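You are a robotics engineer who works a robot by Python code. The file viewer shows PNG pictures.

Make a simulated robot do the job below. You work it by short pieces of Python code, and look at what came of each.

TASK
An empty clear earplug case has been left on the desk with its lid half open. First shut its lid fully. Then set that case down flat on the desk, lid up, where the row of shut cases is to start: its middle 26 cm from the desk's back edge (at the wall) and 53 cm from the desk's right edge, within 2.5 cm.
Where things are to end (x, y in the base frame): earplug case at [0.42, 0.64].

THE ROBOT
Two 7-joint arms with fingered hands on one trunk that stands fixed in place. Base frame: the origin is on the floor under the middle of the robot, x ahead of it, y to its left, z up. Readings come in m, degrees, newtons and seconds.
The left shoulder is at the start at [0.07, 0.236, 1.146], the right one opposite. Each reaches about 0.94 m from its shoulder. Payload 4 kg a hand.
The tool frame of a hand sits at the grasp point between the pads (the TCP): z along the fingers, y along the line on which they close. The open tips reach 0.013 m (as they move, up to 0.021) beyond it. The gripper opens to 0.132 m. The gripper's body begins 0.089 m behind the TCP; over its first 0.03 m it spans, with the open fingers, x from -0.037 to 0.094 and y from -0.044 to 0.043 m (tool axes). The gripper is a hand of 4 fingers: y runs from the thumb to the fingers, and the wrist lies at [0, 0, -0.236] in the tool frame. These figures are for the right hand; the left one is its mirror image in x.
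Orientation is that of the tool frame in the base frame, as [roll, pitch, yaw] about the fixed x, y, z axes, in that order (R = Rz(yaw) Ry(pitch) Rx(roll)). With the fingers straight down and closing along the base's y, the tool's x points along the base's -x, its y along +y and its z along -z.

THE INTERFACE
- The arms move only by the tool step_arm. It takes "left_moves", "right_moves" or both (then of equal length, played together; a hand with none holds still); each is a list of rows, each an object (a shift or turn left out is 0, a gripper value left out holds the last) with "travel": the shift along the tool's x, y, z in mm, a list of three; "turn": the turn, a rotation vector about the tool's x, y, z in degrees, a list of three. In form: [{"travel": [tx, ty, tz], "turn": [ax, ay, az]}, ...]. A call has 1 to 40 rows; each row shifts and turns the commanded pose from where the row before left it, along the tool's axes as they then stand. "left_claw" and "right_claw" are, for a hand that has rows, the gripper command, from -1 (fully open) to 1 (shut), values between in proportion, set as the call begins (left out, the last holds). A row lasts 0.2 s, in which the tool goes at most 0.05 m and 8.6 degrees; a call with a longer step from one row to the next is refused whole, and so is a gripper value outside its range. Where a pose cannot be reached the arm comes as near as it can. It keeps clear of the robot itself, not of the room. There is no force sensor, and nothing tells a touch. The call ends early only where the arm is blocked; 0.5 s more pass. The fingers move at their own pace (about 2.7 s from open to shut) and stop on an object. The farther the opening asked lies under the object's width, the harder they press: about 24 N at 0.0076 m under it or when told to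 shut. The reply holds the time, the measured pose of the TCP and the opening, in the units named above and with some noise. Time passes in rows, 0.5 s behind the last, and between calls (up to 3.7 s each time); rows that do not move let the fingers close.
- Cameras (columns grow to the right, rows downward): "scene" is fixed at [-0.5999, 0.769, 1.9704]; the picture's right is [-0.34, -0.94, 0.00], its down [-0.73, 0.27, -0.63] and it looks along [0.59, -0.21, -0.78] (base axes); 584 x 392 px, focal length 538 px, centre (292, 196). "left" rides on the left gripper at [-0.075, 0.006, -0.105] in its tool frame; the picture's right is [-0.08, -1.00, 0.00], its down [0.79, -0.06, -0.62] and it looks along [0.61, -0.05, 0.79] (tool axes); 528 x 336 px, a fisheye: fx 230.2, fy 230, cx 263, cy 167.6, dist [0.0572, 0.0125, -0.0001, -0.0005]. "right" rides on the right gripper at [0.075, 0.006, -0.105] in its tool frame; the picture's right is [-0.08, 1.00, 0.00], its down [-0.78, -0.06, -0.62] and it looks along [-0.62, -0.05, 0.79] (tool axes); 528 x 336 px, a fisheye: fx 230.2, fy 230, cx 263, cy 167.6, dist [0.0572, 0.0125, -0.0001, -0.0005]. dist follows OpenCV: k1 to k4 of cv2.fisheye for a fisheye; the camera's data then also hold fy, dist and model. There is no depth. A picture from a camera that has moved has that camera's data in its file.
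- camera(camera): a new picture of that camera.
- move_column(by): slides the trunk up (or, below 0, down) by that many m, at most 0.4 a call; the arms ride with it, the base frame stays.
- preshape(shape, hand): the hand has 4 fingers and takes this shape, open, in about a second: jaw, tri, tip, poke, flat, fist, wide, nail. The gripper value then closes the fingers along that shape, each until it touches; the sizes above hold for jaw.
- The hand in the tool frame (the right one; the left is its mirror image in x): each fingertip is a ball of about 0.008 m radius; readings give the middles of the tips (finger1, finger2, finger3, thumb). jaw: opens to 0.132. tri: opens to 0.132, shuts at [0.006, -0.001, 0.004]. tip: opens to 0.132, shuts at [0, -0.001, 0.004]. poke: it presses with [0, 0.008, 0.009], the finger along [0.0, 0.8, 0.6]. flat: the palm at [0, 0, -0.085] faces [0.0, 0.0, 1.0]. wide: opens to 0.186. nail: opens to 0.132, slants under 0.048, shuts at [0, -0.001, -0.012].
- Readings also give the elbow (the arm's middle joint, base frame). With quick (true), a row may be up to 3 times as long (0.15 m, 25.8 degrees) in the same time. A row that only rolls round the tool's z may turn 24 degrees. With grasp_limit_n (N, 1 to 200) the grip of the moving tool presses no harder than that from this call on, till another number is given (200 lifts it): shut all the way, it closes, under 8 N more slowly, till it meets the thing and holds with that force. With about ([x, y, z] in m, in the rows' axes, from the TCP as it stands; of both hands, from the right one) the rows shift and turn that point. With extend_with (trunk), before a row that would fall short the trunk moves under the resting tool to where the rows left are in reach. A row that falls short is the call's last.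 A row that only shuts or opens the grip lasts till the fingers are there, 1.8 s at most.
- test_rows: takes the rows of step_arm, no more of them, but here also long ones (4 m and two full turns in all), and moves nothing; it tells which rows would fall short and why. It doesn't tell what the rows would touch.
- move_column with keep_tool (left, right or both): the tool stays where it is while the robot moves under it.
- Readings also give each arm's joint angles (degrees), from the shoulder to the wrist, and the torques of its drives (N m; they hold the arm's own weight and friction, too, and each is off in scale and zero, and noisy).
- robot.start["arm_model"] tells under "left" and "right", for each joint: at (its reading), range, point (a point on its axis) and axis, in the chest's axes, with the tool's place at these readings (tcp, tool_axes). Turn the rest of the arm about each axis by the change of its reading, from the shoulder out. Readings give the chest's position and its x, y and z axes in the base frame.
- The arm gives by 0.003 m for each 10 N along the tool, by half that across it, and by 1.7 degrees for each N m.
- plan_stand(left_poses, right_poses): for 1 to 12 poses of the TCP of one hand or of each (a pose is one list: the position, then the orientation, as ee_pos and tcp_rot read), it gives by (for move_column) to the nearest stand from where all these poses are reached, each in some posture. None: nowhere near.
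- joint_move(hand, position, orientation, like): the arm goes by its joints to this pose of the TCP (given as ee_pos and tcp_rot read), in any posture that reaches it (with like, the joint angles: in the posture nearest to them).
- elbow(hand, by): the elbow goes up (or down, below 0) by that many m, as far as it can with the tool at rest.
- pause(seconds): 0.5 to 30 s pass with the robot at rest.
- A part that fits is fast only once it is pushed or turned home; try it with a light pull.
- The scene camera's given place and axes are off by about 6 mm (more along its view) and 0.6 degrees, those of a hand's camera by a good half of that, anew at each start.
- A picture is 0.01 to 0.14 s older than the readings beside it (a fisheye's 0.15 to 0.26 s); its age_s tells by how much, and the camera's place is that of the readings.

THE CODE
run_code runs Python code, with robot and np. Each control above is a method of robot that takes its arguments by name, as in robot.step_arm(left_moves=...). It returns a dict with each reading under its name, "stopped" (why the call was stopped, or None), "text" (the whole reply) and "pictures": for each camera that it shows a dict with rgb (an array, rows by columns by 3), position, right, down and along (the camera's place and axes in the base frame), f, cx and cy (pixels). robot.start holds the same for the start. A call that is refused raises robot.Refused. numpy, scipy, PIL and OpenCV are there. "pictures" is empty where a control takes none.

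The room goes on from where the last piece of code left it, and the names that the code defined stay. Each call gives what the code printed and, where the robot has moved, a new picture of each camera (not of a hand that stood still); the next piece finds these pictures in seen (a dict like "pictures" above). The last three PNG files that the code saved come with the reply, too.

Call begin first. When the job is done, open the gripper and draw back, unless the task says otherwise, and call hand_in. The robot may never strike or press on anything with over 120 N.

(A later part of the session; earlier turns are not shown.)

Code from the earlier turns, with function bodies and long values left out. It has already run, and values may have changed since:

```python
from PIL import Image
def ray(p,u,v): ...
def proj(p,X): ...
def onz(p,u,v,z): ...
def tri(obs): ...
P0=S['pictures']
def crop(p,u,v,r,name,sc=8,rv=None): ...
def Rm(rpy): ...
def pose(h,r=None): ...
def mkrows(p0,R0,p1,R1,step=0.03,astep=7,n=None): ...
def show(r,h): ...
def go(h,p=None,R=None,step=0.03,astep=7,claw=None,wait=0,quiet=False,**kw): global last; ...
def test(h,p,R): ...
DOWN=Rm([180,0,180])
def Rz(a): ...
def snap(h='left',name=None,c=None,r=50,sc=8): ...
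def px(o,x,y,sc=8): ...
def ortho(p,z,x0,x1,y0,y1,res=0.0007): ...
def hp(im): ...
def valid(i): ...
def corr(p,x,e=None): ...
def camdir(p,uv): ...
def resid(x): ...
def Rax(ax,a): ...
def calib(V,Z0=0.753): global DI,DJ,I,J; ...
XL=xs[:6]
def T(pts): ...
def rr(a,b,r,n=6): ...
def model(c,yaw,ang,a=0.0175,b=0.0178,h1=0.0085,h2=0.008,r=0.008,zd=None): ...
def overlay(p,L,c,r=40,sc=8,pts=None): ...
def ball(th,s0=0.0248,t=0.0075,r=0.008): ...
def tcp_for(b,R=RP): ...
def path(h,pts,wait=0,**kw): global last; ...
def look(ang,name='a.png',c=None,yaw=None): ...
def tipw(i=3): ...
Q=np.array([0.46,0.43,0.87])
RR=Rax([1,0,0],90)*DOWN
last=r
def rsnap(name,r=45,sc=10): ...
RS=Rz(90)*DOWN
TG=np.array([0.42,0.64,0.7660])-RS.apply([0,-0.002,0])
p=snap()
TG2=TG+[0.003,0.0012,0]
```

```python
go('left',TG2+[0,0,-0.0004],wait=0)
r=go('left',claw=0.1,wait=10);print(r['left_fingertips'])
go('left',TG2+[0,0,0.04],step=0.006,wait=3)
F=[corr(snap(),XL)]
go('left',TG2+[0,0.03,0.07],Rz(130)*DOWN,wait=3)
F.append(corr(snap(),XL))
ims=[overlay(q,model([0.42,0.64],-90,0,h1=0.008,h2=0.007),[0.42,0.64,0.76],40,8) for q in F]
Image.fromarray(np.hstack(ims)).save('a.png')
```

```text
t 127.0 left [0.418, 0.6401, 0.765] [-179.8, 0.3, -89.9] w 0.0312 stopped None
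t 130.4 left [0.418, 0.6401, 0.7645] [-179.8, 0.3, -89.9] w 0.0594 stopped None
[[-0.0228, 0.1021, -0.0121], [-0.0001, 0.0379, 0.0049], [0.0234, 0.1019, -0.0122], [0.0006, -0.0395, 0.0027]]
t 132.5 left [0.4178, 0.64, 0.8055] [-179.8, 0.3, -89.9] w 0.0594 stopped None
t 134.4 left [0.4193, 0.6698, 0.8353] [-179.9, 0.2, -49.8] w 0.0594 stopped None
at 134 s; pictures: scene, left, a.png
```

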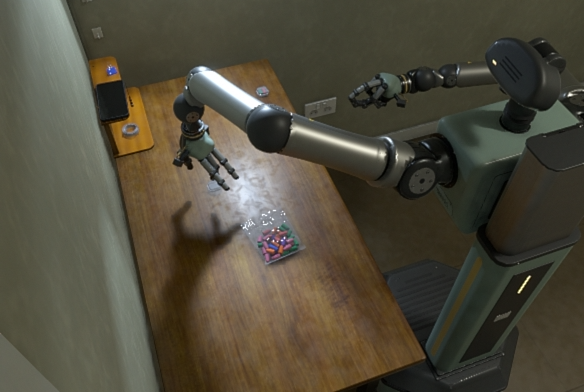

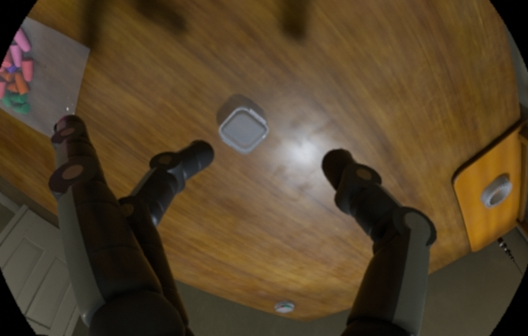

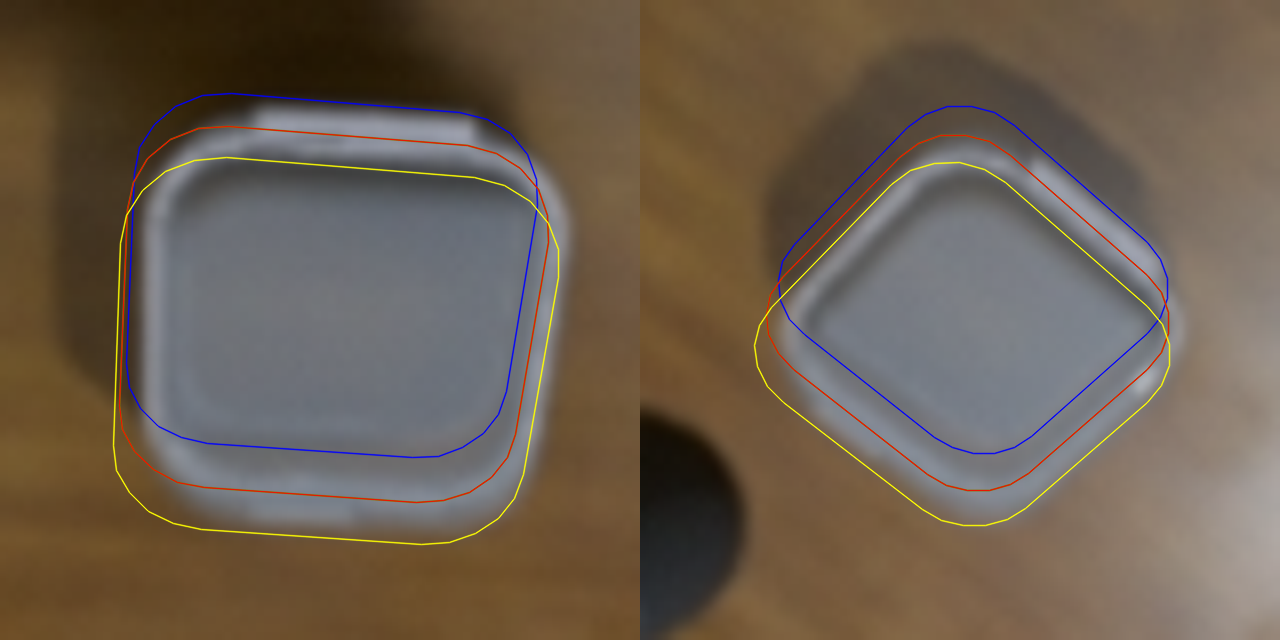

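```python
go('left',[0.42,0.62,0.95],Rz(110)*DOWN)
go('left',[0.42,0.46,0.98],Rz(90)*DOWN)
robot.preshape(shape='jaw',hand='left');robot.preshape(shape='jaw',hand='right')
go('left',claw=-1,wait=10,grasp_limit_n=200);go('right',claw=-1,wait=10)
robot.pause(seconds=3)
p=robot.camera(camera='scene')['pictures']['scene']
Image.fromarray(np.hstack([P0['scene']['rgb'][40:300,80:340],p['rgb'][40:300,80:340]])).resize((1560,780),Image.BICUBIC).save('a.png')
q=corr(snap(),XL);u,v=proj(q,[0.42,0.64,0.76])[0];print(u,v);crop(q,u,v,25,'b.png',12)
```

```text
t 135.9 left [0.4172, 0.6194, 0.9497] [-180.0, 0.0, -69.7] w 0.0594 stopped None
t 137.6 left [0.4164, 0.4579, 0.9792] [179.9, 0.4, -89.8] w 0.0594 stopped None
t 141.7 left [0.417, 0.4585, 0.9795] [-179.9, 0.2, -89.8] w 0.1313 stopped None
t 144.0 right [0.4958, 0.1775, 0.9004] [90.0, 0.3, -179.9] w 0.132 stopped None
282.0636836787093 -74.80413873572411
at 147 s; pictures: scene, right, left, a.png, b.png
```

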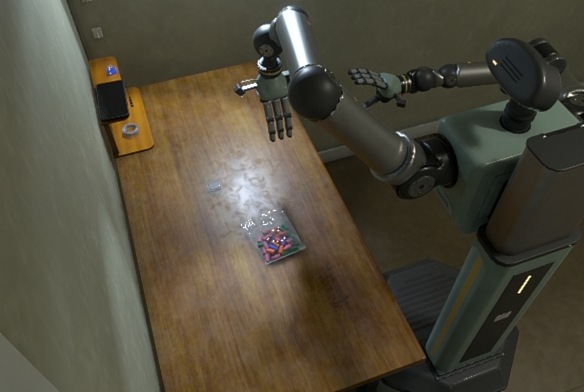

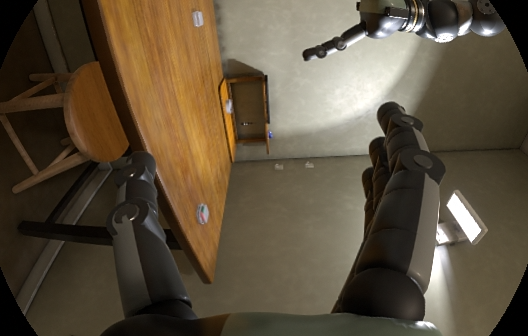

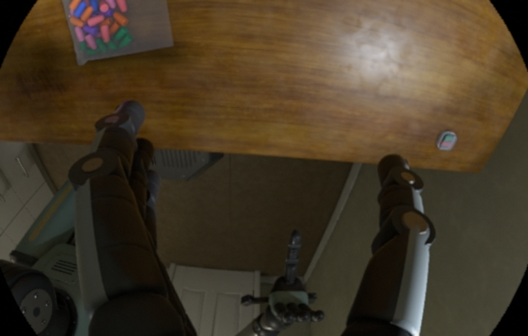

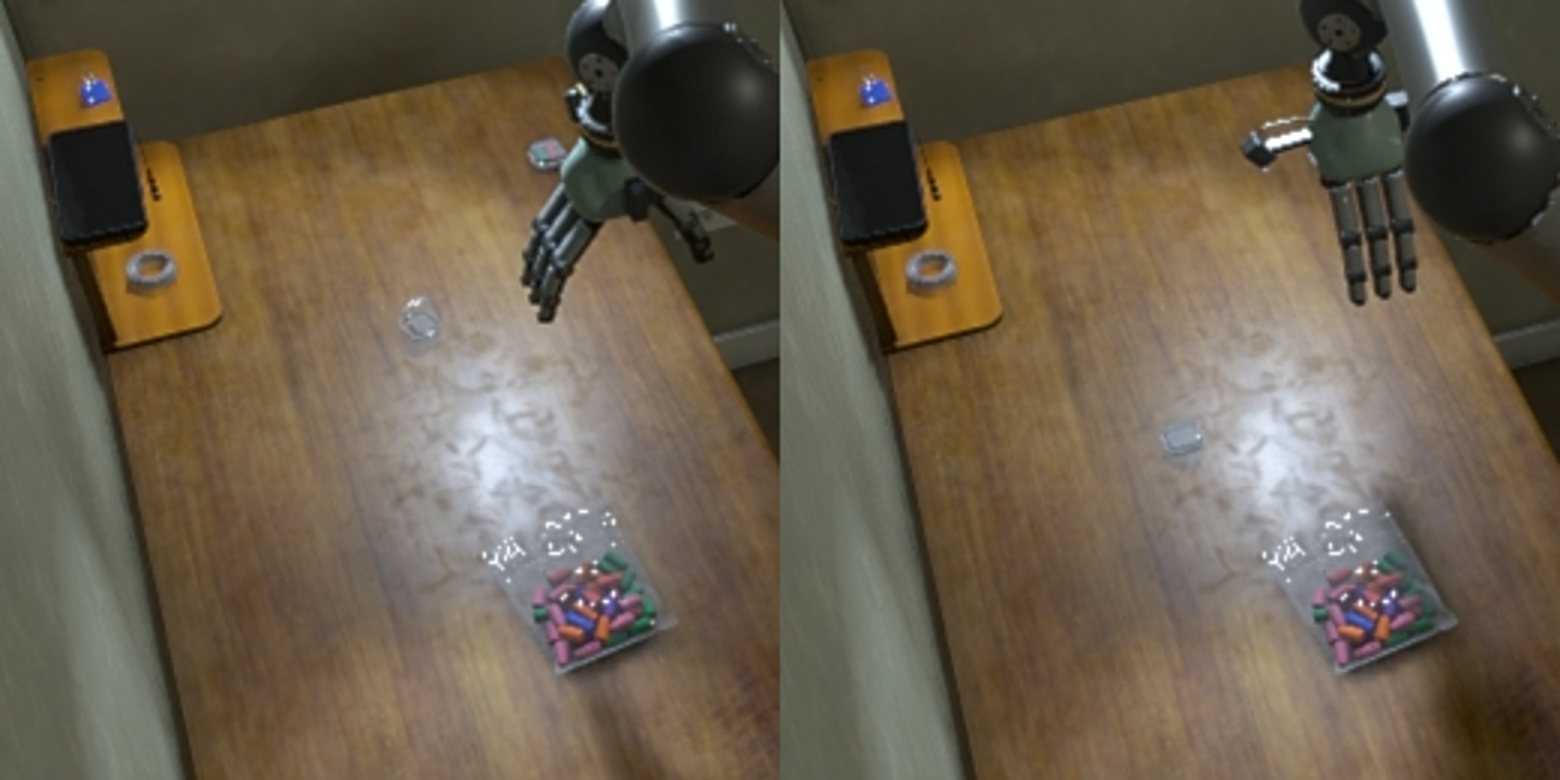

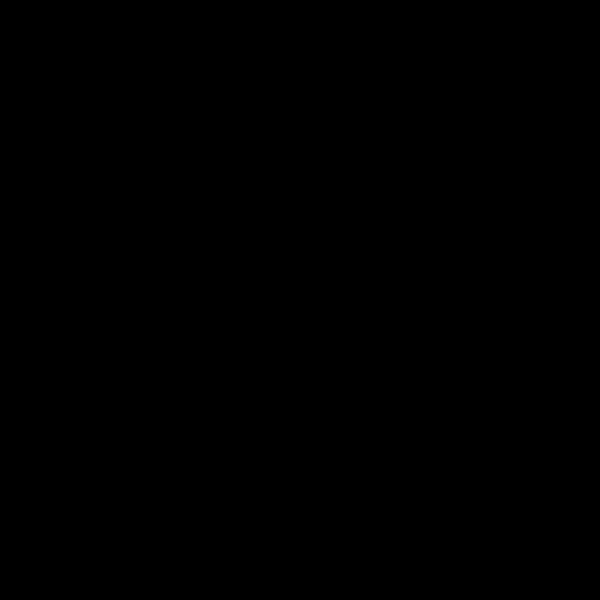

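Request:
hand_in()

```text
Handed in.
```

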